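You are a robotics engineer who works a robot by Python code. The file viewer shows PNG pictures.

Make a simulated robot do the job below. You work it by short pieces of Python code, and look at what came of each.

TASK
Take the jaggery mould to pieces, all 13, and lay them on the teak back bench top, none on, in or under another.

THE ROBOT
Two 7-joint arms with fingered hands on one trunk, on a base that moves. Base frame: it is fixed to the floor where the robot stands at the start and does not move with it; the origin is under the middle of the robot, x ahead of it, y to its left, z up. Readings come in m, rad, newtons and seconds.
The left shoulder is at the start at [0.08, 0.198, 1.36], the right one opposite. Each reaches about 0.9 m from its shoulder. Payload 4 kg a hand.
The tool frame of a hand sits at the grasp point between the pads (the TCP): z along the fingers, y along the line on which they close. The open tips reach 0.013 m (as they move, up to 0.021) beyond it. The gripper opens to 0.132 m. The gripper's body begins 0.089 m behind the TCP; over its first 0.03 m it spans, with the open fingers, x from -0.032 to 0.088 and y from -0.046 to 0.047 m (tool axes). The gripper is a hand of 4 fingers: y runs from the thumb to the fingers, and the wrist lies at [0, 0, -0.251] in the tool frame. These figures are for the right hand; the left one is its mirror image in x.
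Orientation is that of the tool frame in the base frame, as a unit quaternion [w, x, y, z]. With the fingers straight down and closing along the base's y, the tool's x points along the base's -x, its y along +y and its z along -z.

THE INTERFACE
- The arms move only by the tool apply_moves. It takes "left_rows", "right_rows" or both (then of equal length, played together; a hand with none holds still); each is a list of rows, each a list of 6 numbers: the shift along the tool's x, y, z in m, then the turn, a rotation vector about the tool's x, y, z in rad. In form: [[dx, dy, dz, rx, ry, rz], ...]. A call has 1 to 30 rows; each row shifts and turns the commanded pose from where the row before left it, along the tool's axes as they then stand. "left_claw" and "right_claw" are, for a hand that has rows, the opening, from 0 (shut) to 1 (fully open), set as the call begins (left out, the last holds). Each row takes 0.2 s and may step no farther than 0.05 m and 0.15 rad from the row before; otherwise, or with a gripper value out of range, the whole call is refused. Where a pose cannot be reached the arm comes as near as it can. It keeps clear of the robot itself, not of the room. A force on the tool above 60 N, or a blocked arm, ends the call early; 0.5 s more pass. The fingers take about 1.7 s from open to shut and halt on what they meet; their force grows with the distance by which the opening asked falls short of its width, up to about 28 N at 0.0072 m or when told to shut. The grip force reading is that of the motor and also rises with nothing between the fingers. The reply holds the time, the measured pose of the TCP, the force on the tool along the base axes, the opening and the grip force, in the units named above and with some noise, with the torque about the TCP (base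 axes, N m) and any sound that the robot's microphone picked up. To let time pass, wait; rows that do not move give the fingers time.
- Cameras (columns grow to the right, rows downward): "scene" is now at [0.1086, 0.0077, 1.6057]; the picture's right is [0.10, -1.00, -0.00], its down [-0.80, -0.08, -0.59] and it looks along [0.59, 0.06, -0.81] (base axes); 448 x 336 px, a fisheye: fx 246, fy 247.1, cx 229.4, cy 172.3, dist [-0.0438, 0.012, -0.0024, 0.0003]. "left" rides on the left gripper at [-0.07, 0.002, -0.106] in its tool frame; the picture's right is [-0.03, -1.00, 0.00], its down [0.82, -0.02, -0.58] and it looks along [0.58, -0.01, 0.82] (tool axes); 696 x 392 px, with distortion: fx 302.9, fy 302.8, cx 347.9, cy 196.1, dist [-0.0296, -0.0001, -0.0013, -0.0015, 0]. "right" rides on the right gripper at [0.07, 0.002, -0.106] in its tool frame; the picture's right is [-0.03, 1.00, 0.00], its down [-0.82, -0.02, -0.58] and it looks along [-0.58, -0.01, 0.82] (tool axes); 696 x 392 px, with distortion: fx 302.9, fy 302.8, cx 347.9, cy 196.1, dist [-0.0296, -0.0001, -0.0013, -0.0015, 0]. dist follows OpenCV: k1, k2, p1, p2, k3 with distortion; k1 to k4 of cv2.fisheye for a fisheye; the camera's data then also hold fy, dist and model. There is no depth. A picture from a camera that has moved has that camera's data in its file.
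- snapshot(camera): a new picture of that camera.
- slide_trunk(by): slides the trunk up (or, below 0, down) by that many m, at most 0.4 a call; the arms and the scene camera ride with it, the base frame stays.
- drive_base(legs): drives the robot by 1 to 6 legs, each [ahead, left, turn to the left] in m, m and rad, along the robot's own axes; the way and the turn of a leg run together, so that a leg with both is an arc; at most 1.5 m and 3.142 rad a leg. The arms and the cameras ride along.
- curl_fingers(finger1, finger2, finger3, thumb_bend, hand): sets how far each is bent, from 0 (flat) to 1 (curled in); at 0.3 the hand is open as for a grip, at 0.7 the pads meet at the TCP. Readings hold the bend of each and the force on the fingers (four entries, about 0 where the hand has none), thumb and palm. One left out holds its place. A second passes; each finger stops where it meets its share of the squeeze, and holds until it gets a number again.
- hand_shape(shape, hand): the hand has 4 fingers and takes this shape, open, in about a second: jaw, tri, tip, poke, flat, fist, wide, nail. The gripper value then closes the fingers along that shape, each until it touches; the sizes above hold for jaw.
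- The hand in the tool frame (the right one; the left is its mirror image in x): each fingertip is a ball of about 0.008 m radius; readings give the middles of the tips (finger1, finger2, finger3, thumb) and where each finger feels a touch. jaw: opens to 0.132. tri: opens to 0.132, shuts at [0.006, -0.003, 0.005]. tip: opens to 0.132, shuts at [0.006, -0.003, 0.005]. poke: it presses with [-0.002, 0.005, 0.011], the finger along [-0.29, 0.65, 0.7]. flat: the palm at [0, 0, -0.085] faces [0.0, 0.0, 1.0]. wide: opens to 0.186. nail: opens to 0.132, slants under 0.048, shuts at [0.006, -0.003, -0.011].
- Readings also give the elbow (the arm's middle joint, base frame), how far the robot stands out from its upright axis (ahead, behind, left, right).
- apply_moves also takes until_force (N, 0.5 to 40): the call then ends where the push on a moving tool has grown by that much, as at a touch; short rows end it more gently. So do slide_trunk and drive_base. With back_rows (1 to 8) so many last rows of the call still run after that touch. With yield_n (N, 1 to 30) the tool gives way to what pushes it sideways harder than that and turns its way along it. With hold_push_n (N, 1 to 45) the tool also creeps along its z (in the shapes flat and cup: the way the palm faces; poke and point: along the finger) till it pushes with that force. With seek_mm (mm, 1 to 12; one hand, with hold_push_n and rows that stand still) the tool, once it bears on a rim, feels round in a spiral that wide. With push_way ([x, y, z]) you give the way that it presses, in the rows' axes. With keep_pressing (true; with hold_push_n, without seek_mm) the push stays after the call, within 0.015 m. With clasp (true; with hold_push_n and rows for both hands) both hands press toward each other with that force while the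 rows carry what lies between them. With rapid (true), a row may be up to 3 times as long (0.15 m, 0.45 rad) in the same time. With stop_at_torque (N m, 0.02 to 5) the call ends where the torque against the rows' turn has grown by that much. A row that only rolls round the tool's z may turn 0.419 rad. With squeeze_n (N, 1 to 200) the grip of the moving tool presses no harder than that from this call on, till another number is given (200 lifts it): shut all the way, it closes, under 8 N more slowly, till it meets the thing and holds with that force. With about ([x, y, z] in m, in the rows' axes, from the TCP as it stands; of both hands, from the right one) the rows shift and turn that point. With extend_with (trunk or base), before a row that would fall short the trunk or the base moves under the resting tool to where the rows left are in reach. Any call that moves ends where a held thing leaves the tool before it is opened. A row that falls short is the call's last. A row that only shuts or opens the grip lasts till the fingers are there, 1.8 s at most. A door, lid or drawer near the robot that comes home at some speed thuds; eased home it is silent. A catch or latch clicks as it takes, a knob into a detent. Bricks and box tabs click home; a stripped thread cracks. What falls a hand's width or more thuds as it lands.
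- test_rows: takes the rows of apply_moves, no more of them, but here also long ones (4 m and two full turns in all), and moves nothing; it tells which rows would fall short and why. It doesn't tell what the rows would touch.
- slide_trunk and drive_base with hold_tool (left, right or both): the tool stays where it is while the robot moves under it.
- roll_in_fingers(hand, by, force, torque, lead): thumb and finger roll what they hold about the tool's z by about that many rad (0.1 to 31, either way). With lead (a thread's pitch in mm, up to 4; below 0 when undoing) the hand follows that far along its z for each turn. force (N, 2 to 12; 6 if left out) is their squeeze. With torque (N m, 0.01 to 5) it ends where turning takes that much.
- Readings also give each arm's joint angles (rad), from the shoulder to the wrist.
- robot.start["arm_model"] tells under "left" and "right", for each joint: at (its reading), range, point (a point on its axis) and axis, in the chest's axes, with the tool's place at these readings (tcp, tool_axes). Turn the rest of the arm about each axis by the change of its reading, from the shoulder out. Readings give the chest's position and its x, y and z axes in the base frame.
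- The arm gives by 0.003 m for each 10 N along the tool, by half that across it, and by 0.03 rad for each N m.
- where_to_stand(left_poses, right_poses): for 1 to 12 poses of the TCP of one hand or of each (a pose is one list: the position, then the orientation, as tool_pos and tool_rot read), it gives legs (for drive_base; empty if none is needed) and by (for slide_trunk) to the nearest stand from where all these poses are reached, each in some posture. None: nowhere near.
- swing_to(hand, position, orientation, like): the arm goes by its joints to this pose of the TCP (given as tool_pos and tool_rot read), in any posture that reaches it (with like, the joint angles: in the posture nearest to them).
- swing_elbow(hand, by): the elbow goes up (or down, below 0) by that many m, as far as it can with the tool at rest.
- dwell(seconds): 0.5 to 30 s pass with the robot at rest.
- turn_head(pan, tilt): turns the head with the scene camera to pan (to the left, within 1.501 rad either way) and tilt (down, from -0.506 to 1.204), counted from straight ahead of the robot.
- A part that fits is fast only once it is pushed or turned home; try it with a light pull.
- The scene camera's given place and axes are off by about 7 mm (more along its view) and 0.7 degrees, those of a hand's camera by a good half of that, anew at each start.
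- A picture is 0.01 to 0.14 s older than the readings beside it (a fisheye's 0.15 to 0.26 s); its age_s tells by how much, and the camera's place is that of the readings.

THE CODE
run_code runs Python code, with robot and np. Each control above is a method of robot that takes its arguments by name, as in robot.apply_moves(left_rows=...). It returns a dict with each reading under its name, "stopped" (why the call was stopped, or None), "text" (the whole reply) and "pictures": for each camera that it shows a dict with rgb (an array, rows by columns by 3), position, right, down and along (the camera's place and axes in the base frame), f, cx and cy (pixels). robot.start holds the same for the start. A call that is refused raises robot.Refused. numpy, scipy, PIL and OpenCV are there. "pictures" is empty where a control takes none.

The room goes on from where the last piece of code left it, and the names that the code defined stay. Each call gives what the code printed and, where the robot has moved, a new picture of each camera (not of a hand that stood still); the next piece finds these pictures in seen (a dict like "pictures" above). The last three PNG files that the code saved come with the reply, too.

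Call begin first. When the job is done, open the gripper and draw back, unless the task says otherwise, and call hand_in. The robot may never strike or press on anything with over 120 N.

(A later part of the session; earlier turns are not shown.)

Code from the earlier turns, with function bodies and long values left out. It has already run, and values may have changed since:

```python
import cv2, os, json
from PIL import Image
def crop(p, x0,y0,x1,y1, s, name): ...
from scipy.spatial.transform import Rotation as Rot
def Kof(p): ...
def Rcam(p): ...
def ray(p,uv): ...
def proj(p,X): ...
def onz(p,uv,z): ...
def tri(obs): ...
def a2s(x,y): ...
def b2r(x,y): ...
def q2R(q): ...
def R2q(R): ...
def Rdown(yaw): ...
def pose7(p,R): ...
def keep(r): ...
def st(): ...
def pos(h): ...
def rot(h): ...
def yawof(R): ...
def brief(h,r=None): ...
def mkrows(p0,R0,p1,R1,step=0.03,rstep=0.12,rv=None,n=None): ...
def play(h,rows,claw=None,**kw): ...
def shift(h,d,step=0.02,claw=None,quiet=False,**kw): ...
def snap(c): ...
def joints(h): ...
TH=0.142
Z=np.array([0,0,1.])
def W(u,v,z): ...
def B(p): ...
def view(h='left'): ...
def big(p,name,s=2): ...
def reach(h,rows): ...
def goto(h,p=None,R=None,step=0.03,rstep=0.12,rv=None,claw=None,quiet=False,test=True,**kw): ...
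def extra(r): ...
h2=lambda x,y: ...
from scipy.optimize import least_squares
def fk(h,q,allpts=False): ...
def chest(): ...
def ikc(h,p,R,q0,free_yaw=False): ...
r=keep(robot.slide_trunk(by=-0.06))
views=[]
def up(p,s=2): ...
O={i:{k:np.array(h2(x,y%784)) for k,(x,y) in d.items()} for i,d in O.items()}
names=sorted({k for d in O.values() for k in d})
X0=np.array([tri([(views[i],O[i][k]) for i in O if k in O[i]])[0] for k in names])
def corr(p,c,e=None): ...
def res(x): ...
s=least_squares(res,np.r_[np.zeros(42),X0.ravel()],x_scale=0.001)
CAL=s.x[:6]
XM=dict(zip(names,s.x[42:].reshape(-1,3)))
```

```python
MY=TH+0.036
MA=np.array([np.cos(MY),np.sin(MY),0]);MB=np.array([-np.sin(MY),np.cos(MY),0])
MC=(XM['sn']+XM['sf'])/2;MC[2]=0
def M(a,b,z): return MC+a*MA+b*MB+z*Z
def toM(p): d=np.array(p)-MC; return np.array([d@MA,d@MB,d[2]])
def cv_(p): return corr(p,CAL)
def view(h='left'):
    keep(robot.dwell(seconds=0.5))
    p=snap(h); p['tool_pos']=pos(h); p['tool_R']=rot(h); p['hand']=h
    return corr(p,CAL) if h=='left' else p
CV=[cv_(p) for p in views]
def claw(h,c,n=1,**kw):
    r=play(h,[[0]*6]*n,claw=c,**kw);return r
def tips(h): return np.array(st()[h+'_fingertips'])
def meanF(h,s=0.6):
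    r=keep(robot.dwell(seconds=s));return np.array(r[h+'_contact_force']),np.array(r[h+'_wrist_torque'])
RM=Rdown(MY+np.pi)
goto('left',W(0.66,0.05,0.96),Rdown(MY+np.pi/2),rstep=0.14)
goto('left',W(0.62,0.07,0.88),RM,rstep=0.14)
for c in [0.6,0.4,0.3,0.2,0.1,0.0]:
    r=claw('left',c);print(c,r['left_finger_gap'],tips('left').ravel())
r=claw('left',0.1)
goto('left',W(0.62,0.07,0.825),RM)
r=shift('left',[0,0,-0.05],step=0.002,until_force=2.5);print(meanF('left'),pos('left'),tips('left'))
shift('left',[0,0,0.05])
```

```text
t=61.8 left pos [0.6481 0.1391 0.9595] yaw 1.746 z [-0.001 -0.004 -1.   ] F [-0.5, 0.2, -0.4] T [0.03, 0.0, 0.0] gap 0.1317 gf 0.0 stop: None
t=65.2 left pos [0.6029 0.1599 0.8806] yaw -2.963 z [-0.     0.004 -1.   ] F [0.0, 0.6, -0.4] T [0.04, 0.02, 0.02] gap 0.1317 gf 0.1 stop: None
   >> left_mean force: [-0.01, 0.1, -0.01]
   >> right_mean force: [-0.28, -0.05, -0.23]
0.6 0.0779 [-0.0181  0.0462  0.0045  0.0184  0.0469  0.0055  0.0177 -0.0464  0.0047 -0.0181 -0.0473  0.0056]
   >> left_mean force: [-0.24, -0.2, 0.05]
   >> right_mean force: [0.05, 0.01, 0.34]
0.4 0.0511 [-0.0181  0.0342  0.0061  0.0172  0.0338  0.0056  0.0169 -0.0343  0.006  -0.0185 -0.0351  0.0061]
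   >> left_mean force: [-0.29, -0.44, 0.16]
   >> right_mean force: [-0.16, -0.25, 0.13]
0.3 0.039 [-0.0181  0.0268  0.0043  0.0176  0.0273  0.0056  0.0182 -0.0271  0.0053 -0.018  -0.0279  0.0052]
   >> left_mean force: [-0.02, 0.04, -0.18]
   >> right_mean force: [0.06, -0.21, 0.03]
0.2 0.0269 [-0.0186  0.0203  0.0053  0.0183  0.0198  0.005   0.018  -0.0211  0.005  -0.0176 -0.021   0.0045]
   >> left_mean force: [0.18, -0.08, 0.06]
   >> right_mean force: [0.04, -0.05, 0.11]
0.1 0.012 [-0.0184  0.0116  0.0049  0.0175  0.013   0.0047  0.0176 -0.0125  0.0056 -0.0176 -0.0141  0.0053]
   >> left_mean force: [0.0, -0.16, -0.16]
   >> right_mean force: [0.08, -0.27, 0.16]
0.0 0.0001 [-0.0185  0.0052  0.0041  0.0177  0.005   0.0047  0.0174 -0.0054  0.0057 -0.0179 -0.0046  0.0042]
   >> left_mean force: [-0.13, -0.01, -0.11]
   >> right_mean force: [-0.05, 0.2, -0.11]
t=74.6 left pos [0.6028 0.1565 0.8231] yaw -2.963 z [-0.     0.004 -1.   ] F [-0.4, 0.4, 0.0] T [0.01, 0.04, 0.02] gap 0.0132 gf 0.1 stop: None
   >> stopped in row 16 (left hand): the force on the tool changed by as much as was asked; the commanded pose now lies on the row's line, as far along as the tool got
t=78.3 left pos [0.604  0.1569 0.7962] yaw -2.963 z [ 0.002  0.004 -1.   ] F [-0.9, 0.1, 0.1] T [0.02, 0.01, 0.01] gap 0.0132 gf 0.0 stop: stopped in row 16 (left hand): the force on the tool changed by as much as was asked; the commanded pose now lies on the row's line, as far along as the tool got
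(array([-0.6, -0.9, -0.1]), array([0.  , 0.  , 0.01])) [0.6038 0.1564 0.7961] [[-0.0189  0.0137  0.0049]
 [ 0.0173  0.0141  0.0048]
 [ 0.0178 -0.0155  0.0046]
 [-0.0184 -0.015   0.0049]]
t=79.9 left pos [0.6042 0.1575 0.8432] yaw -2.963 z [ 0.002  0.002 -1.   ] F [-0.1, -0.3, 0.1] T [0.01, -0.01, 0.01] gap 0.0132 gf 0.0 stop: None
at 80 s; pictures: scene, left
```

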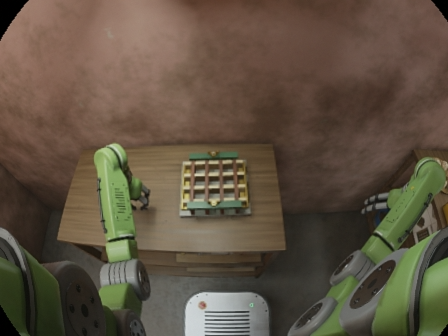

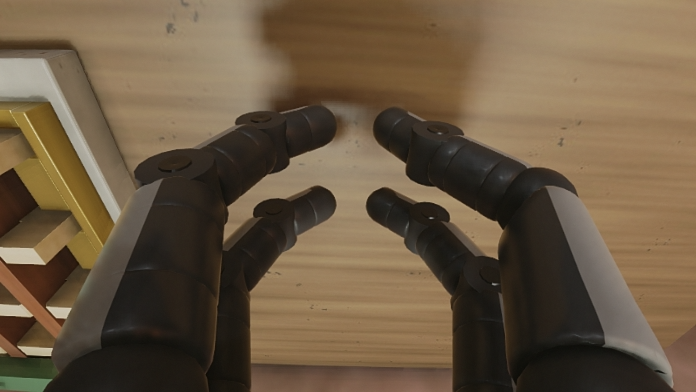

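```python
p=view()
def onplane(p,uv,P0,n):
    d=ray(p,uv);o=p['position'];return o+d*((P0-o)@n)/(d@n)
def intool(p,uv,x):
    R=p['tool_R'];X=onplane(p,uv,p['tool_pos']+R[:,0]*x,R[:,0]);return R.T@(X-p['tool_pos'])
for nm,uv,x in [('tip L',(319,124),-0.018),('tip R',(391,126),-0.018),('far tipL',(320,202),0.018),('far tipR',(381,203),0.018),('dist hub',(259,119),-0.027),('dist hub R',(437,128),-0.027),('mid hub',(176,162),-0.029),('far dist hub',(272,208),0.009),('far dist hubR',(430,212),0.009),('far mid hub R',(487,274),0.007)]:
    print(nm,intool(p,uv,x))
print(proj(p,[p['tool_pos']+p['tool_R']@t for t in tips('left')]))
# base bottom corners
for k,uv in [('bNR',(437,209)),('bNL',(943,206))]:
    print(k,toM(XM[k]),toM(onplane(CV[0],h2(*uv),XM[k],MA)))
def crop2(p,X,w,s):
    u,v=proj(p,X)[0].round().astype(int);im=cv2.copyMakeBorder(p['rgb'],w,w,w,w,cv2.BORDER_CONSTANT)[v:v+2*w,u:u+2*w]
    return cv2.resize(im,None,fx=s,fy=s,interpolation=cv2.INTER_CUBIC),(u-w,v-w)
cs=[crop2(CV[i],XM['sn'],45,5) for i in (0,1,2,4,5)]+[crop2(CV[3],XM['sf'],45,5)]
print([c[1] for c in cs])
Image.fromarray(np.vstack([np.hstack([c[0] for c in cs[:3]]),np.hstack([c[0] for c in cs[3:]])])).save('a.png')
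```

```text
tip L [-0.018   0.0133  0.0058]
tip R [-0.018  -0.0149  0.006 ]
far tipL [0.018  0.0135 0.0035]
far tipR [ 0.018  -0.0141  0.0039]
dist hub [-0.027   0.0306 -0.0138]
dist hub R [-0.027  -0.0258 -0.0168]
mid hub [-0.029   0.0414 -0.0464]
far dist hub [ 0.009   0.0306 -0.0135]
far dist hubR [ 0.009  -0.0311 -0.0135]
far mid hub R [ 0.007  -0.041  -0.0461]
[[317.6383 122.6339]
 [318.8926 198.9666]
 [383.8829 201.7772]
 [391.6682 126.1284]]
bNR [-0.1131 -0.1236  0.8001] [-0.1131 -0.1226  0.7788]
bNL [-0.1132  0.1228  0.8   ] [-0.1132  0.1217  0.779 ]
[(np.int64(300), np.int64(117)), (np.int64(302), np.int64(10)), (np.int64(415), np.int64(159)), (np.int64(192), np.int64(158)), (np.int64(303), np.int64(224)), (np.int64(303), np.int64(181))]
at 80 s; pictures: scene, a.png
```

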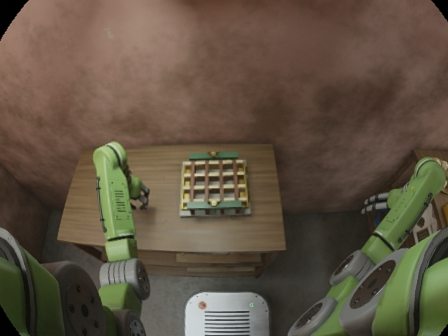

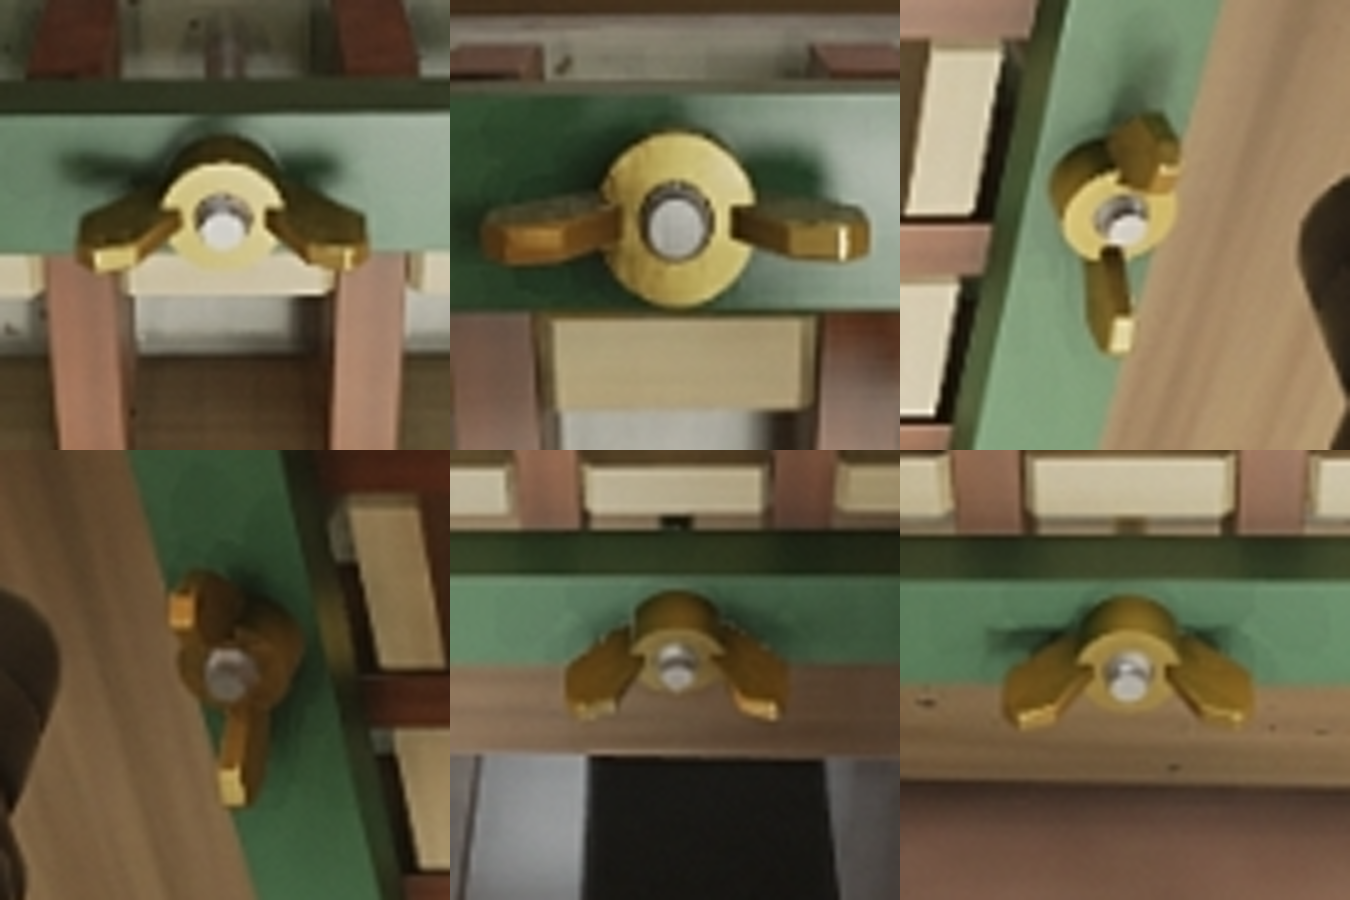

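```python
def c2p(c,x,y,s=5): return (c[1][0]+(x+.5)/s-.5,c[1][1]+(y+.5)/s-.5)
for nm,xy,da in [('root low',(280,175),-0.002),('outer low',(362,208),-0.002),('outer',(368,245),-0.002),('top outer',(355,268),0.002),('top inner',(325,268),0.002),('root top',(270,225),0.002),('L outer low',(82,215),-0.002),('L top outer',(92,270),0.002),('hub top near',(222,166),-0.0095),('hub bottom near',(222,135),-0.0095)]:
    print(nm,toM(onplane(CV[0],c2p(cs[0],*xy),XM['sn']+da*MA,MA)))
for xy in [(603,215),(755,215),(677,132),(677,306)]:
    print(toM(onz(CV[1],c2p(cs[1],xy[0]-450,xy[1]),0.866)))
for xy in [(510,243),(843,243)]:
    print(toM(onz(CV[1],c2p(cs[1],xy[0]-450,xy[1]),0.88)))
for xy in [(632,871),(760,871)]:
    print(toM(onz(CV[5],h2(xy[0],xy[1]-784),0.88)))
print(toM(XM['sn']),toM(XM['sf']))
```

```text
root low [-0.1002  0.0084  0.8562]
outer low [-0.1002  0.0204  0.8672]
outer [-0.1002  0.0205  0.8784]
top outer [-0.0962  0.0188  0.878 ]
top inner [-0.0962  0.0145  0.878 ]
root top [-0.0962  0.0067  0.865 ]
L outer low [-0.1002 -0.0212  0.8689]
L top outer [-0.0962 -0.0192  0.8782]
hub top near [-0.1077 -0.0003  0.8682]
hub bottom near [-0.1077 -0.0004  0.8577]
[-0.0992 -0.0086  0.866 ]
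[-0.0991  0.0088  0.866 ]
[-0.1077 -0.0001  0.866 ]
[-0.0892 -0.0002  0.866 ]
[-0.0988 -0.018   0.88  ]
[-0.0986  0.0177  0.88  ]
[0.0981 0.0174 0.88  ]
[ 0.098  -0.0183  0.88  ]
[-0.0982 -0.      0.8694] [0.0982 0.     0.8681]
at 80 s; pictures: none, as the robot has not moved
```

```python
def extra(r):
    keys=set(k for k in robot.start.keys())
    for l in r['text'].split('\n'):
        if l.split(':')[0] not in keys and 'joints allow' not in l and 'mean force' not in l and not l.startswith('stopped in row'): print('   >>',l)
goto('left',W(0.62,0.07,0.800),RM,step=0.015)
for i in range(12):
    play('left',[[0,0,0.001,0,0,0]])
    F,T=meanF('left');print(pos('left')[2],F,st()['left_finger forces'],tips('left')[:,2])
    if F[2]>4: break
shift('left',[0,0,0.05])
```

```text
t=81.6 left pos [0.6025 0.1568 0.8008] yaw -2.963 z [ 0.002  0.002 -1.   ] F [-0.2, -0.5, -0.5] T [-0.01, -0.01, 0.01] gap 0.0132 gf 0.1 stop: None
0.8005 [-0.5  0.2  0.6] [0.0, 0.0, 0.0, 0.1, 0.1, 0.0] [0.0049 0.0048 0.0046 0.0049]
0.8006 [-0.4 -0.7  0.3] [0.0, 0.0, 0.1, 0.1, 0.1, 0.1] [0.0049 0.0048 0.0046 0.0049]
0.7986 [-0.1  0.9 -0.3] [0.0, 0.1, 0.1, 0.1, 0.0, 0.0] [0.0049 0.0048 0.0046 0.0049]
0.7987 [ 0.3 -0.6  0.2] [0.1, 0.0, 0.1, 0.0, 0.0, 0.0] [0.0049 0.0048 0.0046 0.0049]
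0.7973 [ 0.1 -0.7 -0.7] [0.0, 0.0, 0.0, 0.1, 0.1, 0.1] [0.0049 0.0048 0.0046 0.0049]
0.7969 [ 0.4 -0.1 -0.6] [0.0, 0.0, 0.0, 0.0, 0.1, 0.1] [0.0049 0.0048 0.0046 0.0049]
0.7966 [ 0.6  0.5 -0.1] [0.0, 0.1, 0.0, 0.0, 0.1, 0.0] [0.0049 0.0048 0.0046 0.0049]
0.7957 [-0.3  0.3  0.5] [0.0, 0.0, 0.0, 0.0, 0.0, 0.0] [0.0049 0.0048 0.0046 0.0049]
   >> left_touch: [[-0.0203, 0.0127, 0.0135], [0.0167, 0.0139, 0.0154], [0.0165, -0.0124, 0.0149], -]
0.7951 [-0.2 -0.7  2.7] [1.3, 1.4, 0.8, 0.0, 0.0, 0.0] [0.005  0.0049 0.0044 0.0049]
   >> left_touch: [[-0.0199, 0.0135, 0.0141], [0.0171, 0.0133, 0.0155], -, -]
0.7949 [-0.8 -0.9  5.6] [3.1, 0.1, 2.1, 0.0, 0.0, 0.1] [0.005  0.0054 0.0044 0.0049]
t=93.6 left pos [0.6037 0.1578 0.8435] yaw -2.963 z [ 0.002  0.002 -1.   ] F [-0.1, 0.2, 0.2] T [-0.01, -0.01, -0.02] gap 0.014 gf 0.0 stop: None
at 94 s; pictures: scene
```

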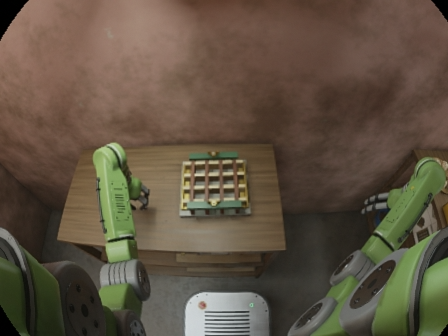

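```python
ZB=0.780
RA=Rdown(MY+np.pi/2)
goto('left',W(0.62,0.07,0.93),RM)
goto('left',M(-0.0982,0,0.93),RA,rstep=0.14,claw=0.4)
print(joints('left'))
def settle(h,p,R,tol=0.0005,n=3):
    for i in range(n):
        keep(robot.dwell(seconds=0.5))
        e=np.array(p)-pos(h);er=Rot.from_matrix(rot(h).T@R).as_rotvec()
        if np.linalg.norm(e)<tol and np.linalg.norm(er)<0.006: break
        play(h,mkrows(pos(h),rot(h),p,R))
    return np.array(p)-pos(h)
goto('left',M(-0.0982,0,0.895),RA,step=0.012)
print(settle('left',M(-0.0982,0,0.895),RA))
p=view()
def overlay(p,pts,name,s=2,box=None):
    im=up(p,s).copy()
    for uv in proj(p,pts):
        cv2.circle(im,(int((uv[0]+.5)*s),int((uv[1]+.5)*s)),3,(255,0,255),-1)
    if box: im=im[box[1]*s:box[3]*s,box[0]*s:box[2]*s]
    Image.fromarray(im).save(name)
overlay(p,list(XM.values())+[p['tool_pos']+p['tool_R']@t for t in tips('left')],'a.png')
```

```text
t=94.6 left pos [0.6027 0.1578 0.9268] yaw -2.965 z [-0.002 -0.004 -1.   ] F [-1.2, 1.2, -0.7] T [0.01, 0.0, 0.01] gap 0.014 gf 0.1 stop: None
t=98.3 left pos [ 0.6337 -0.1052  0.9329] yaw 1.749 z [ 0.003  0.003 -1.   ] F [-0.3, 0.2, 0.1] T [-0.01, 0.02, -0.02] gap 0.0528 gf 0.0 stop: None
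[-0.417 -0.344  1.311  0.96   2.161  2.489 -0.524]
t=99.6 left pos [ 0.6309 -0.1026  0.894 ] yaw 1.752 z [ 0.002 -0.004 -1.   ] F [0.6, 0.1, -0.7] T [-0.01, -0.02, -0.01] gap 0.0528 gf 0.1 stop: None
[-0.0005  0.0001  0.0002]
at 103 s; pictures: scene, left, a.png
```

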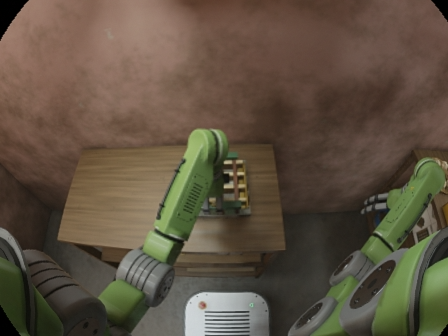

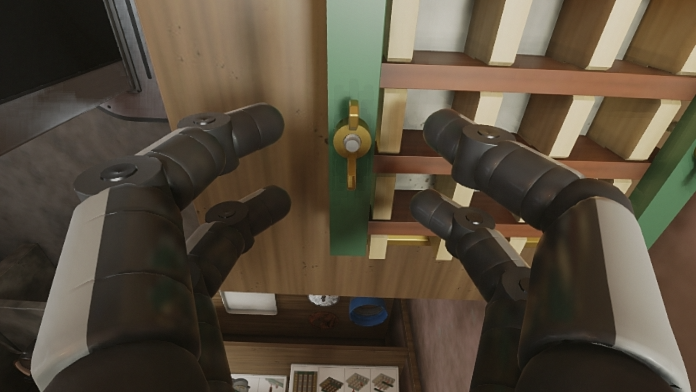

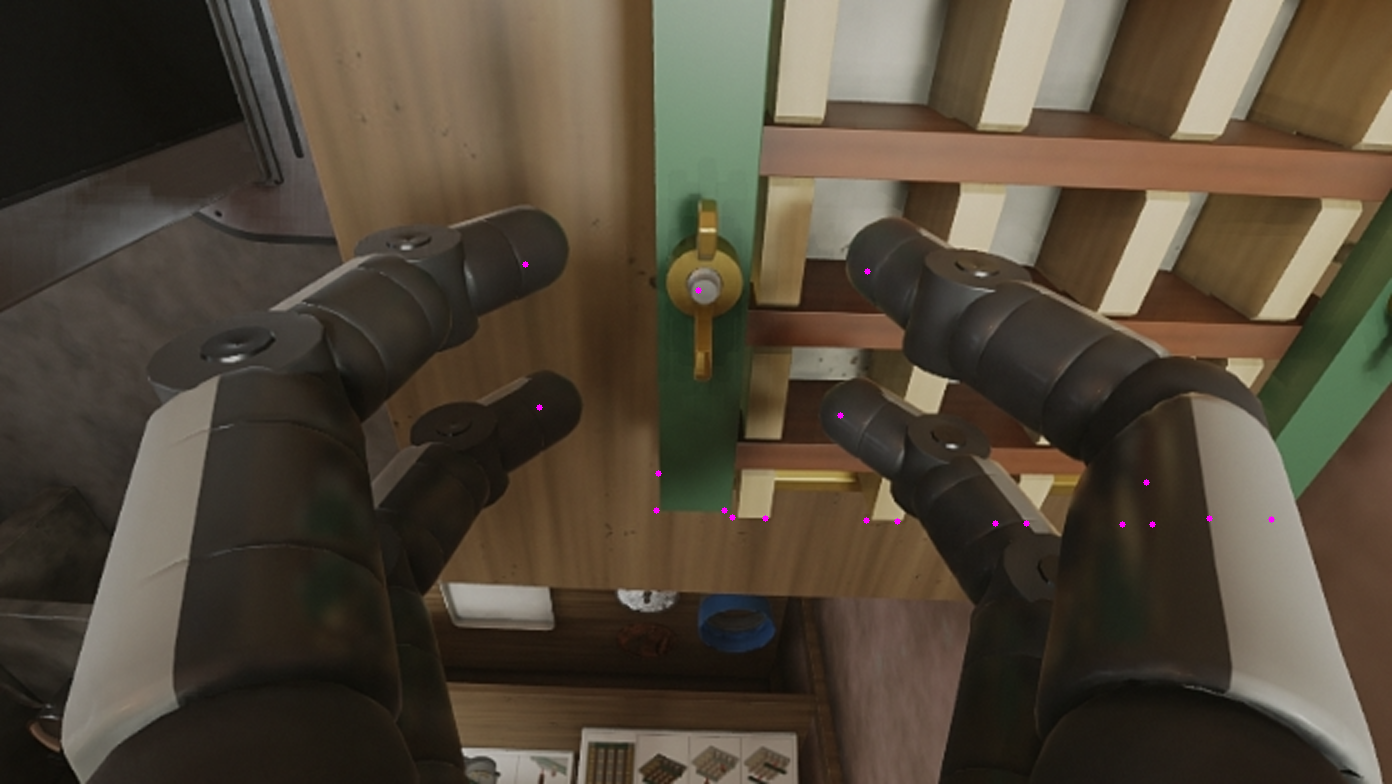

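```python
print(tips('left'))
for i in range(4):
    r=robot.snapshot(camera='left');q=r['pictures']['left']
    print([k for k in r.keys()][:6]) if i==0 else None
    R=rot('left');print(R.T@(q['position']-pos('left')),R.T@q['along'],R.T@q['right'],proj(cv_(q),XM['sn']),proj(q,XM['sn']))
for q in views: print(q['tool_R'].T@(q['position']-q['tool_pos']),q['tool_R'].T@q['along'])
```

```text
[[-0.0178  0.0339  0.0046]
 [ 0.0177  0.0356  0.0051]
 [ 0.0178 -0.0342  0.0053]
 [-0.018  -0.0338  0.0057]]
['stopped', 'text', 'taken', 'pictures']
[-0.0722 -0.0008 -0.1068] [ 0.581  -0.011   0.8139] [-0.0239 -0.9998  0.0036] [[348.5763 144.939 ]] [[344.6553 153.6584]]
[-0.0722 -0.0008 -0.1068] [ 0.581  -0.011   0.8139] [-0.0239 -0.9998  0.0036] [[348.5763 144.939 ]] [[344.6553 153.6584]]
[-0.0722 -0.0008 -0.1068] [ 0.581  -0.011   0.8139] [-0.0239 -0.9998  0.0036] [[348.5763 144.939 ]] [[344.6553 153.6584]]
[-0.0722 -0.0008 -0.1068] [ 0.581  -0.011   0.8139] [-0.0239 -0.9998  0.0036] [[348.5763 144.939 ]] [[344.6553 153.6584]]
[-0.0703  0.0011 -0.1056] [ 0.5781 -0.0156  0.8158]
[-0.0679  0.0007 -0.1057] [ 0.5744 -0.0138  0.8184]
[-0.0689  0.0028 -0.1078] [ 0.5757 -0.0134  0.8175]
[-0.0685 -0.0001 -0.1073] [ 0.5778 -0.0146  0.816 ]
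[-0.0714  0.0014 -0.1069] [ 0.5795 -0.017   0.8148]
[-0.0696  0.0016 -0.1059] [ 0.577  -0.0156  0.8167]
at 103 s; pictures: none, as the robot has not moved
```

```python
O[6]={k:np.array(h2(*v)) for k,v in dict(sn=(706,289),nbNR=(660,511),nbFR=(733,511),c1NR=(738,517),c1FR=(772,517),c2NR=(873,520),c2FR=(904,520)).items()}
q=snap('left');q['tool_pos']=p['tool_pos'];q['tool_R']=p['tool_R'];views.append(q)
Rn=np.stack([[-0.0261,-0.9997,0.0],[0.8157,-0.0205,-0.5782],[0.578,-0.015,0.8159]],1);uu,_,vt=np.linalg.svd(Rn);Rn=uu@vt
tn=np.array([-0.07,0.0015,-0.1065])
def fromtool(p):
    q=dict(p);q['position']=p['tool_pos']+p['tool_R']@tn;q['right'],q['down'],q['along']=(p['tool_R']@Rn).T;return q
def ba(vs,sp=0.001,sr=0.003):
    n=len(vs)
    def res(x):
        c=x[:6];E=x[6:6+6*n].reshape(n,6);X=x[6+6*n:].reshape(-1,3);out=[]
        for i in O:
            q=corr(vs[i],c,E[i]);ks=list(O[i])
            out.append(((proj(q,X[[names.index(k) for k in ks]])-np.array([O[i][k] for k in ks]))/0.5).ravel())
        out+= [c[:3]/0.003,c[3:]/0.006,(E[:,:3]/sp).ravel(),(E[:,3:]/sr).ravel()]
        return np.concatenate(out)
    s=least_squares(res,np.r_[np.zeros(6+6*n),X0.ravel()],x_scale=0.001)
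    X=dict(zip(names,s.x[6+6*n:].reshape(-1,3)))
    print('cost',s.cost,'cal',s.x[:6]);print(s.x[6:6+6*n].reshape(n,6));print(toM(X['sn']),toM(X['sf']),toM(X['c2FL']))
    return s.x[:6],X
c1,X1=ba(views);c2,X2=ba([fromtool(v) for v in views])
for i in range(5):
    keep(robot.dwell(seconds=0.5));q=snap('left');print(pos('left'),st()['left_tool_rot'],q['position'],q['along'],st()['chest position'])
```

```text
cost 108.72817899001492 cal [-0.0018  0.0051  0.0037  0.0039 -0.0003 -0.0039]
[[ 0.0003  0.0005  0.0003 -0.0008 -0.0007  0.0007]
 [-0.      0.0002  0.0005  0.0004 -0.002  -0.0014]
 [-0.0004  0.0003 -0.0005 -0.0013  0.0007  0.0024]
 [ 0.0001 -0.0004 -0.0005 -0.0005  0.0009 -0.0014]
 [ 0.0001 -0.0005 -0.0002  0.0025  0.0008  0.0017]
 [ 0.0008  0.0001  0.0009 -0.0001  0.0007  0.001 ]
 [-0.0009 -0.0003 -0.0005 -0.0004 -0.0002 -0.0023]]
[-0.0974  0.0002  0.8709] [ 0.0976 -0.0002  0.8695] [-0.0189  0.1057  0.8438]
cost 107.69274033238314 cal [-0.0017  0.0052  0.0037  0.0048 -0.0003 -0.0028]
[[-0.0006  0.     -0.0004  0.0002 -0.0001  0.0005]
 [ 0.0009  0.     -0.0005 -0.0011  0.0007  0.    ]
 [ 0.0001  0.0002  0.0004 -0.0011 -0.0006  0.0016]
 [ 0.0004  0.0001  0.0001  0.0007 -0.0001 -0.0013]
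 [-0.0003 -0.0002  0.0005  0.0018  0.0003  0.0014]
 [-0.0001 -0.0007  0.0001 -0.0001  0.0014  0.0011]
 [-0.0005  0.0005 -0.0003 -0.0009 -0.0004 -0.0029]]
[-0.0984 -0.0006  0.871 ] [ 0.0967 -0.001   0.8694] [-0.0198  0.105   0.8438]
[ 0.6326 -0.1069  0.8957] [0.0, 0.766, -0.643, 0.0] [ 0.6208 -0.0361  1.0027] [ 0.1114 -0.5681 -0.8154] [0.1969, -0.2048, 1.3315]
[ 0.6326 -0.1069  0.8957] [0.0, 0.766, -0.643, 0.0] [ 0.6208 -0.0361  1.0027] [ 0.1113 -0.5681 -0.8154] [0.1969, -0.2048, 1.3315]
[ 0.6326 -0.1069  0.8957] [0.0, 0.766, -0.643, 0.0] [ 0.6208 -0.0361  1.0027] [ 0.1113 -0.568  -0.8154] [0.1969, -0.2048, 1.3315]
[ 0.6326 -0.1069  0.8957] [0.0, 0.766, -0.643, 0.0] [ 0.6208 -0.0361  1.0027] [ 0.1113 -0.5681 -0.8154] [0.1969, -0.2048, 1.3315]
[ 0.6326 -0.107   0.8957] [0.0, 0.766, -0.643, 0.0] [ 0.6208 -0.0361  1.0027] [ 0.1113 -0.5681 -0.8154] [0.1969, -0.2048, 1.3315]
at 106 s; pictures: scene
```

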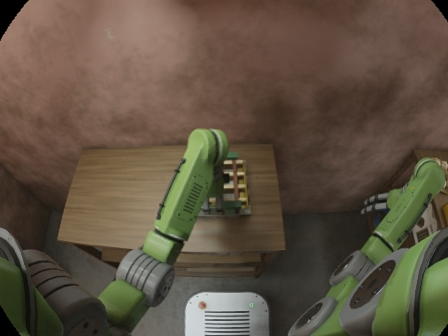

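```python
CAL=c2;XM=X2
MC=(XM['sn']+XM['sf'])/2;MC[2]=0
d=XM['sf']-XM['sn'];print(np.arctan2(d[1],d[0]),MY)
def view(h='left'):
    keep(robot.dwell(seconds=0.5))
    p=snap(h); p['tool_pos']=pos(h); p['tool_R']=rot(h); p['hand']=h
    return corr(fromtool(p),CAL) if h=='left' else p
CV=[corr(fromtool(v),CAL) for v in views]
p=view();Xs=onz(p,h2(706,289),0.8705);print('stud in tool',p['tool_R'].T@(Xs-p['tool_pos']),toM(Xs))
tgt=np.r_[Xs[:2],0.8795]
goto('left',tgt,RA,step=0.006);print(settle('left',tgt,RA))
r=claw('left',0.15)
pa=view()
r=claw('left',0.0,n=3,squeeze_n=12);brief('left');print(r['left_finger forces'],tips('left'))
pb=view()
def two(pa,pb,name,box=(230,60,480,260),s=3):
    f=lambda p:cv2.resize(p['rgb'][box[1]:box[3],box[0]:box[2]],None,fx=s,fy=s,interpolation=cv2.INTER_CUBIC)
    Image.fromarray(np.hstack([f(pa),f(pb)])).save(name)
two(pa,pb,'a.png')
```

```text
0.17595403926320127 0.178
stud in tool [-0.0013 -0.0008  0.0252] [-0.0969 -0.0007  0.8705]
t=107.2 left pos [ 0.6346 -0.1038  0.8802] yaw 1.752 z [-0.003 -0.    -1.   ] F [-0.1, 0.2, 0.3] T [0.01, 0.0, -0.02] gap 0.0528 gf 0.1 stop: None
[ 0.0021 -0.      0.0001]
   >> left_touch: [[-0.0179, 0.0017, 0.005], [0.0177, 0.0014, 0.0047], [0.0183, -0.0026, 0.0048], [-0.0179, -0.0025, 0.0049]]
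t=114.3 left pos [ 0.6324 -0.1042  0.8793] yaw 1.748 z [ 0.    -0.006 -1.   ] F [2.7, -0.6, -0.4] T [0.03, 0.04, 0.02] gap 0.0001 gf 11.7 stop: None
[9.4, 10.6, 12.2, 0.0, 10.8, 0.0] [[-0.0178  0.0074  0.0046]
 [ 0.0174  0.0072  0.005 ]
 [ 0.0184 -0.0077  0.0045]
 [-0.0186 -0.0073  0.0057]]
at 115 s; pictures: scene, left, a.png
```

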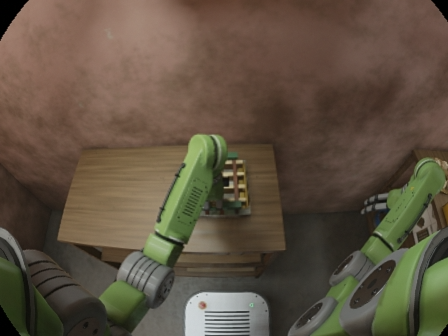

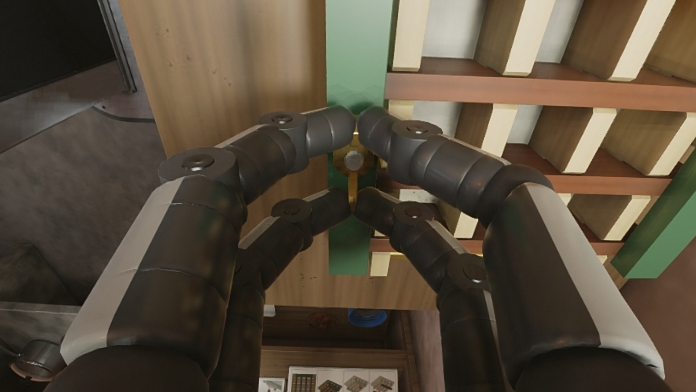

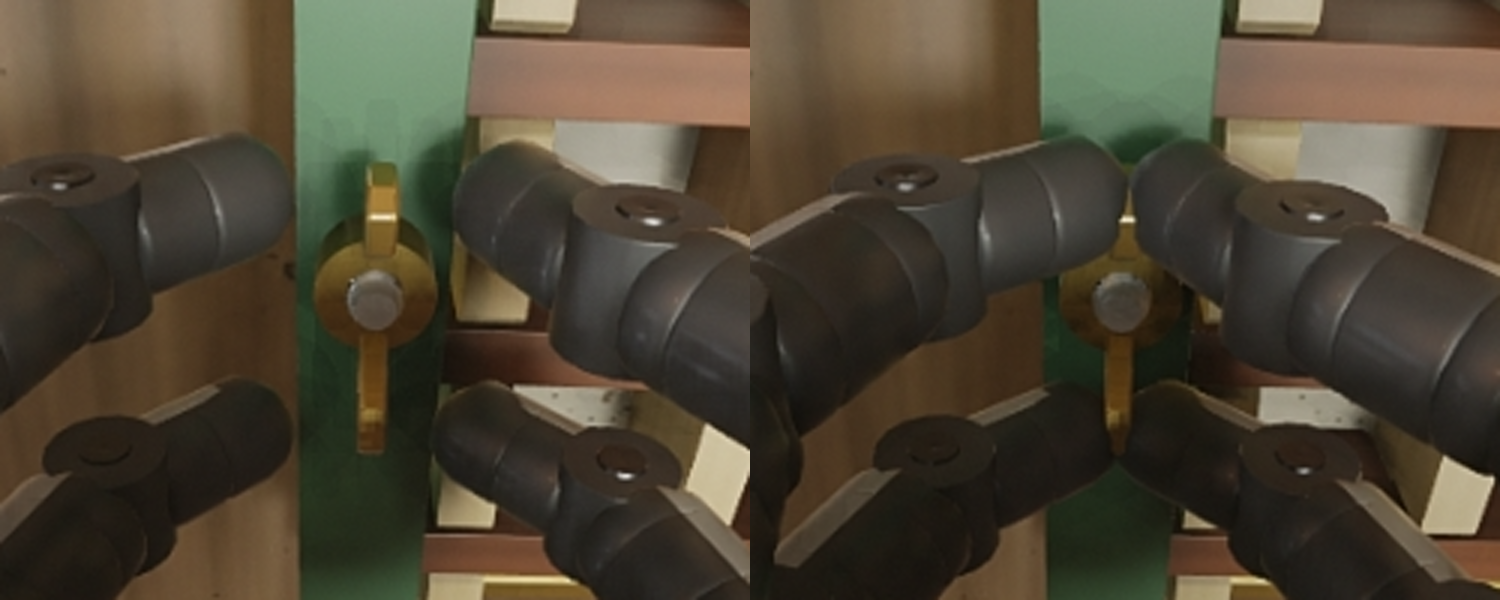

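```python
for i in range(5):
    r=play('left',[[0,0,0,0,0,-0.06]]*2,stop_at_torque=1.0);brief('left');print(r['left_finger forces'])
    if r['stopped']: break
pc=view();two(pb,pc,'a.png')
```

```text
>> left_touch: [[-0.0179, 0.001, 0.0051], [0.0188, 0.0018, 0.0051], [0.0177, -0.0028, 0.005], [-0.0181, -0.0026, 0.0051]]
t=115.6 left pos [ 0.6328 -0.1041  0.8793] yaw 1.862 z [ 0.002 -0.001 -1.   ] F [2.1, 0.2, -0.1] T [-0.04, -0.06, -0.06] gap 0.0001 gf 12.1 stop: None
[9.1, 11.3, 10.9, 0.2, 11.9, 0.1]
   >> left_touch: [[-0.0177, 0.001, 0.0042], [0.0187, 0.0019, 0.0052], [0.0179, -0.002, 0.0052], [-0.0178, -0.0028, 0.0044]]
t=116.3 left pos [ 0.6327 -0.1041  0.8793] yaw 1.982 z [ 0.003  0.001 -1.   ] F [3.9, -0.9, -0.2] T [-0.02, -0.02, -0.09] gap 0.0002 gf 12.3 stop: None
[9.0, 11.3, 11.5, 0.0, 12.3, 0.0]
   >> left_touch: [[-0.0182, 0.0004, 0.0047], [0.0191, 0.0021, 0.0047], [0.0182, -0.0021, 0.0054], [-0.0175, -0.0034, 0.0045]]
t=117.1 left pos [ 0.6328 -0.1041  0.8792] yaw 2.099 z [ 0.002 -0.001 -1.   ] F [2.9, -0.6, 0.5] T [0.0, -0.05, -0.08] gap 0.0002 gf 12.1 stop: None
[9.3, 11.3, 11.6, 0.0, 12.1, 0.1]
   >> left_touch: [[-0.0175, 0.0008, 0.0051], [0.0192, 0.0024, 0.0052], [0.0178, -0.0023, 0.0048], [-0.0186, -0.0032, 0.004]]
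t=117.8 left pos [ 0.6328 -0.104   0.8792] yaw 2.221 z [-0.004 -0.    -1.   ] F [2.4, -0.2, 1.2] T [-0.02, -0.09, -0.08] gap 0.0002 gf 11.5 stop: None
[9.4, 11.4, 11.9, 0.1, 11.8, 0.0]
   >> left_touch: [[-0.0177, -0.0003, 0.0052], [0.0191, 0.0015, 0.0054], [0.0178, -0.0011, 0.0047], [-0.0173, -0.0026, 0.0057]]
t=118.5 left pos [ 0.6328 -0.104   0.8792] yaw 2.347 z [-0.    -0.006 -1.   ] F [3.0, 0.6, 1.1] T [-0.03, -0.04, -0.05] gap 0.0002 gf 12.0 stop: None
[9.6, 11.4, 11.8, 0.0, 11.8, 0.0]
at 119 s; pictures: scene, left, a.png
```

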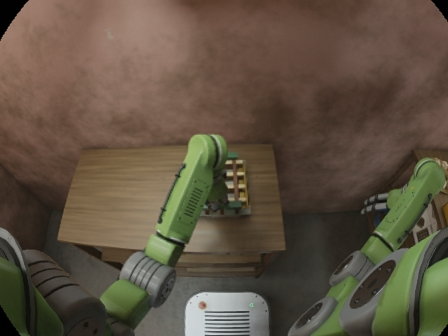

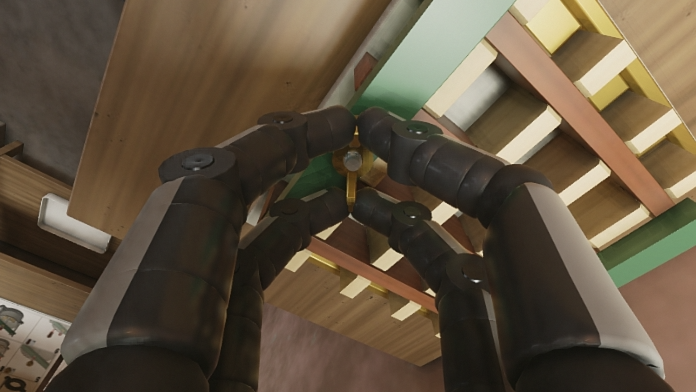

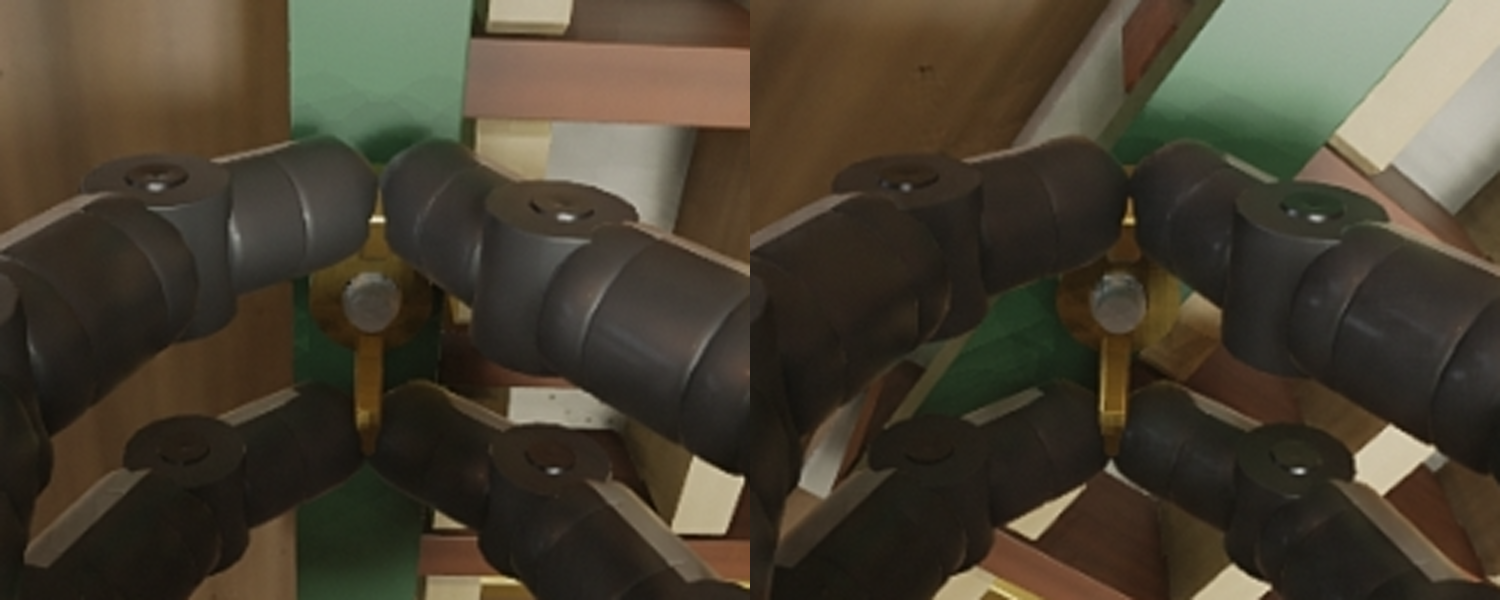

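```python
def extra(r):
    keys=set(k for k in robot.start.keys())
    for l in r['text'].split('\n'):
        k=l.split(':')[0]
        if k not in keys and 'joints allow' not in l and 'mean force' not in l and not l.startswith('stopped in row') and not k.endswith('_touch'): print('   >>',l)
rem=np.pi-0.6
for i in range(3):
    r=play('left',[[0,0,0,0,0,-rem/18]]*6+[[0]*6]*3,stop_at_torque=0.6);brief('left');print(r.get('left_mean force'),r['left_finger forces'],r.get('left_touch'))
    if r['stopped']: break
pc=view();two(pb,pc,'a.png');print(joints('left'))
```

```text
t=120.8 left pos [ 0.6328 -0.1037  0.8794] yaw -3.090 z [-0.002 -0.006 -1.   ] F [3.9, -2.1, -0.1] T [0.02, -0.07, -0.04] gap 0.0002 gf 12.1 stop: None
[4.08, -2.37, -0.02] [11.0, 12.5, 10.5, 0.1, 10.6, 0.0] [[-0.0178, 0.0028, 0.0048], [0.0188, 0.0026, 0.0047], [0.0173, -0.0013, 0.005], [-0.0175, -0.0016, 0.0048]]
t=122.7 left pos [ 0.6335 -0.1045  0.8794] yaw -2.241 z [-0.003 -0.004 -1.   ] F [1.7, -1.1, -0.7] T [0.06, -0.03, -0.01] gap 0.0002 gf 11.9 stop: None
[2.26, -1.15, 0.05] [11.0, 12.1, 10.4, 0.0, 10.6, 0.0] [[-0.0185, 0.002, 0.0044], [0.0175, 0.0018, 0.0055], [0.0178, -0.0019, 0.0052], [-0.0176, -0.0019, 0.0047]]
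t=124.6 left pos [ 0.6334 -0.1046  0.8794] yaw -1.397 z [ 0.  0. -1.] F [0.4, -0.5, 1.7] T [0.01, -0.01, -0.04] gap 0.0003 gf 12.0 stop: None
[0.82, 0.08, 1.94] [10.8, 12.0, 10.7, 0.0, 11.3, 0.0] [[-0.0189, 0.0023, 0.0049], [0.0182, 0.0019, 0.005], [0.0178, -0.0021, 0.006], [-0.0179, -0.0019, 0.0046]]
[-0.415 -0.023  0.524  1.51   1.998  2.693  2.443]
at 125 s; pictures: scene, left, a.png
```

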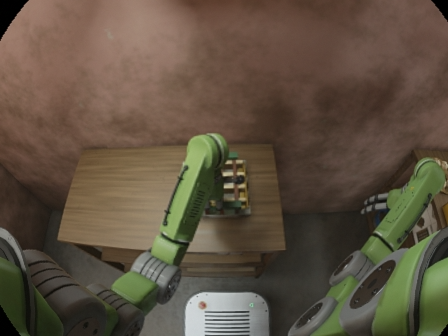

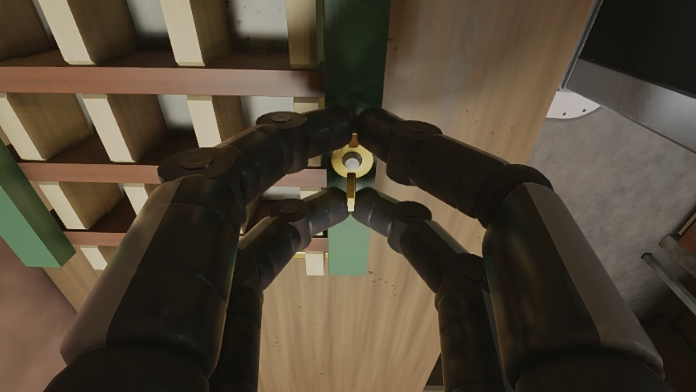

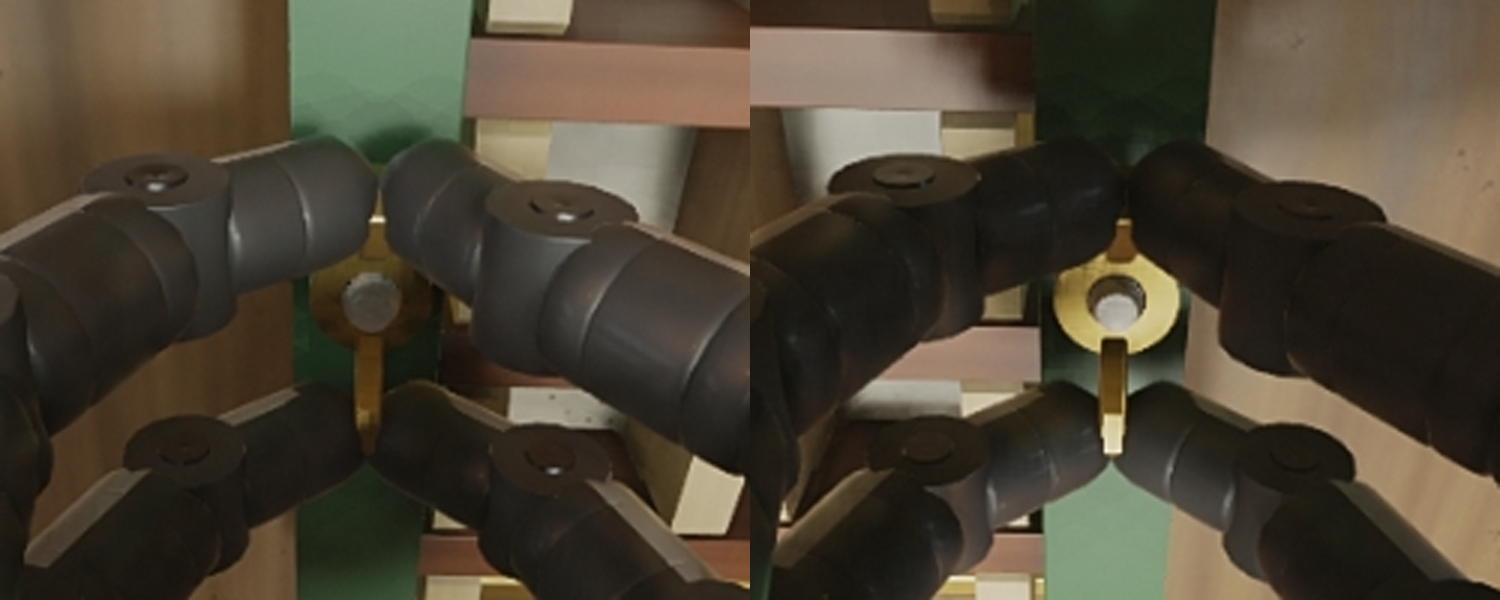

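```python
def wshift(h,d,n=1,still=0,**kw):
    R=rot(h);row=[float(v) for v in R.T@np.array(d)/n]+[0,0,0]
    return play(h,[row]*n+[[0]*6]*still,**kw)
def pulltest(h='left',d=0.002):
    r=play(h,[[0,0,-d/2,0,0,0]]*2+[[0]*6]*5);F=np.array(r[h+'_mean force']);F2=np.array(r[h+'_contact_force'])
    return F,F2,pos(h)[2]
def regrip(h='left',dz=0.0):
    claw(h,0.4)
    r=play(h,[[0,0,0,0,0,np.pi/10]]*10+[[0,0,-dz,0,0,0]])
    p=view(h)
    claw(h,0.15)
    r=claw(h,0.0,n=3,squeeze_n=12)
    return p,r
def halfturn(h='left',rise=0.0005):
    r=play(h,[[0,0,-rise/20,0,0,-np.pi/20]]*20+[[0]*6]*3,stop_at_torque=0.6)
    return r
wshift('left',[0.0006,-0.0003,0.0005])
print(pulltest());play('left',[[0,0,0.002,0,0,0]])
nutv=[pa]
for i in range(2):
    p,r=regrip();nutv.append(p);print('grip',pos('left'),r.get('left_mean force'),r['left_finger forces'],r.get('left_touch'))
    r=halfturn();print('turn',pos('left'),r.get('left_mean force'),r['left_wrist_torque'],r['stopped'])
    if r['stopped']: break
    F,F2,z=pulltest();print('pull',F,F2,z)
    if F[2]>-1.5: break
    play('left',[[0,0,0.002,0,0,0]])
def strip(ps,name,box=(310,100,400,230),s=5):
    Image.fromarray(np.hstack([cv2.resize(p['rgb'][box[1]:box[3],box[0]:box[2]],None,fx=s,fy=s,interpolation=cv2.INTER_CUBIC) for p in ps])).save(name)
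strip(nutv,'a.png')
```

```text
(array([ 0.45,  2.4 , -6.64]), array([-0.3,  3.1, -6.2]), np.float64(0.8804))
grip [ 0.6333 -0.1051  0.8787] [0.98, 0.18, 0.24] [10.4, 10.0, 10.0, 0.1, 12.4, 0.1] [[-0.0187, 0.0028, 0.0051], [0.0172, 0.0019, 0.0047], [0.0183, -0.0016, 0.0046], [-0.018, -0.0016, 0.0047]]
turn [ 0.6325 -0.1058  0.8802] [0.44, -0.14, 1.79] [-0.02, -0.01, -0.03] None
pull [ 0.91 -0.87 -3.37] [ 0.9 -0.7 -3.9] 0.8806
grip [ 0.6321 -0.1049  0.878 ] [0.27, 0.01, 0.02] [9.6, 10.8, 10.5, 0.0, 10.7, 0.0] [[-0.0179, 0.002, 0.005], [0.0173, 0.0025, 0.0051], [0.0178, -0.002, 0.0049], [-0.0176, -0.0025, 0.0048]]
turn [ 0.6333 -0.1061  0.8804] [0.69, 0.92, -2.04] [0.0, 0.02, -0.04] None
pull [ 4.   -0.59 -7.65] [ 3.8 -1.  -8. ] 0.8809
at 157 s; pictures: scene, a.png
```

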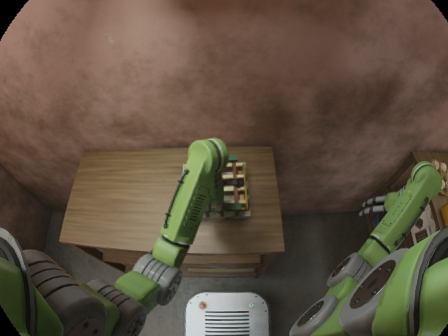

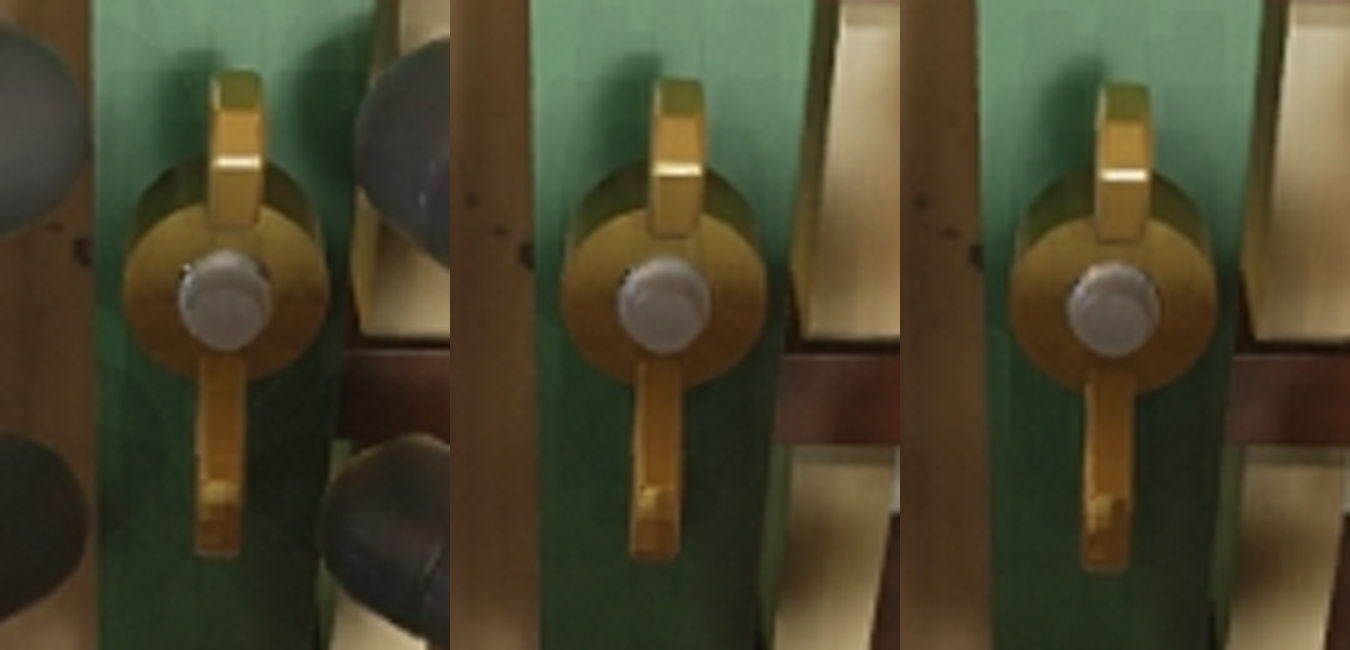

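```python
NT=3
def cycle(n,xy,z0,h='left',per=0.0005):
    claw(h,0.4)
    r=play(h,[[0,0,0,0,0,np.pi/10]]*10+[[0]*6]*2)
    e=np.r_[xy,z0+n*per]-pos(h)
    wshift(h,e*np.array([0.6,0.6,0.8]))
    p=view(h)
    claw(h,0.15)
    r=claw(h,0.0,n=3,squeeze_n=12);g=(pos(h),r.get(h+'_mean force'),r[h+'_finger forces'][:5])
    if min(np.array(g[2])[[0,1,2,4]])<4: print('poor grip',g);return p,'poor'
    r=halfturn(h,per);t=(r.get(h+'_mean force'),r[h+'_wrist_torque'][2])
    if r['stopped']: print(n,g,t,r['stopped']);return p,'stopped'
    F,F2,z=pulltest(h);print(n,g,t,'pull',F,z)
    if F[2]>-1.5:
        F,F2,z=pulltest(h);print('  more',F,z)
        if F[2]>-1.5: return p,'free'
        play(h,[[0,0,0.002,0,0,0]])
    play(h,[[0,0,0.002,0,0,0]])
    return p,'on'
XY=np.array([0.6330,-0.1053]);nutv=[]
for i in range(6):
    p,s=cycle(NT,XY,0.8795);NT+=1;nutv.append(p)
    if s!='on': break
print(s,NT,joints('left'))
strip(nutv,'a.png',s=3)
```

```text
3 (array([ 0.6312, -0.1064,  0.8807]), [-0.09, -0.04, 0.17], [10.1, 10.9, 10.5, 0.0, 10.6]) ([2.45, 1.11, 0.32], -0.04) pull [ 3.56  1.58 -4.18] 0.8809
4 (array([ 0.6328, -0.107 ,  0.8803]), [0.39, 0.01, 0.14], [10.5, 10.3, 10.0, 0.0, 12.3]) ([-2.72, 2.5, 0.51], -0.02) pull [-1.42  1.98 -2.65] 0.8813
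5 (array([ 0.6326, -0.1044,  0.8795]), [-0.25, 0.0, -0.01], [11.0, 11.0, 11.6, 0.1, 10.3]) ([-1.26, 1.74, 2.16], -0.01) pull [ 0.24 -0.26 -4.08] 0.8808
6 (array([ 0.6338, -0.1047,  0.8823]), [0.08, -0.17, 0.02], [9.9, 8.8, 8.5, 0.0, 10.8]) ([-3.44, 2.6, 0.23], -0.06) pull [-2.59  0.33 -3.23] 0.883
7 (array([ 0.6325, -0.1057,  0.883 ]), [-0.06, -0.09, 0.12], [10.9, 10.4, 9.8, 0.1, 10.7]) ([-1.02, 2.17, 2.41], -0.04) pull [-0.11  2.6  -0.13] 0.8829
  more [ 0.55  2.26 -6.46] 0.8834
8 (array([ 0.6341, -0.1063,  0.8834]), [-0.34, -0.03, 0.33], [10.3, 9.7, 8.6, 0.0, 10.9]) ([-3.6, 2.92, 1.29], -0.04) pull [-1.18  2.51 -0.64] 0.8828
  more [-0.2  2.9 -1.9] 0.8868
on 9 [-0.412  0.141  0.188  1.695  1.957  2.745  2.402]
at 252 s; pictures: scene, left, a.png
```

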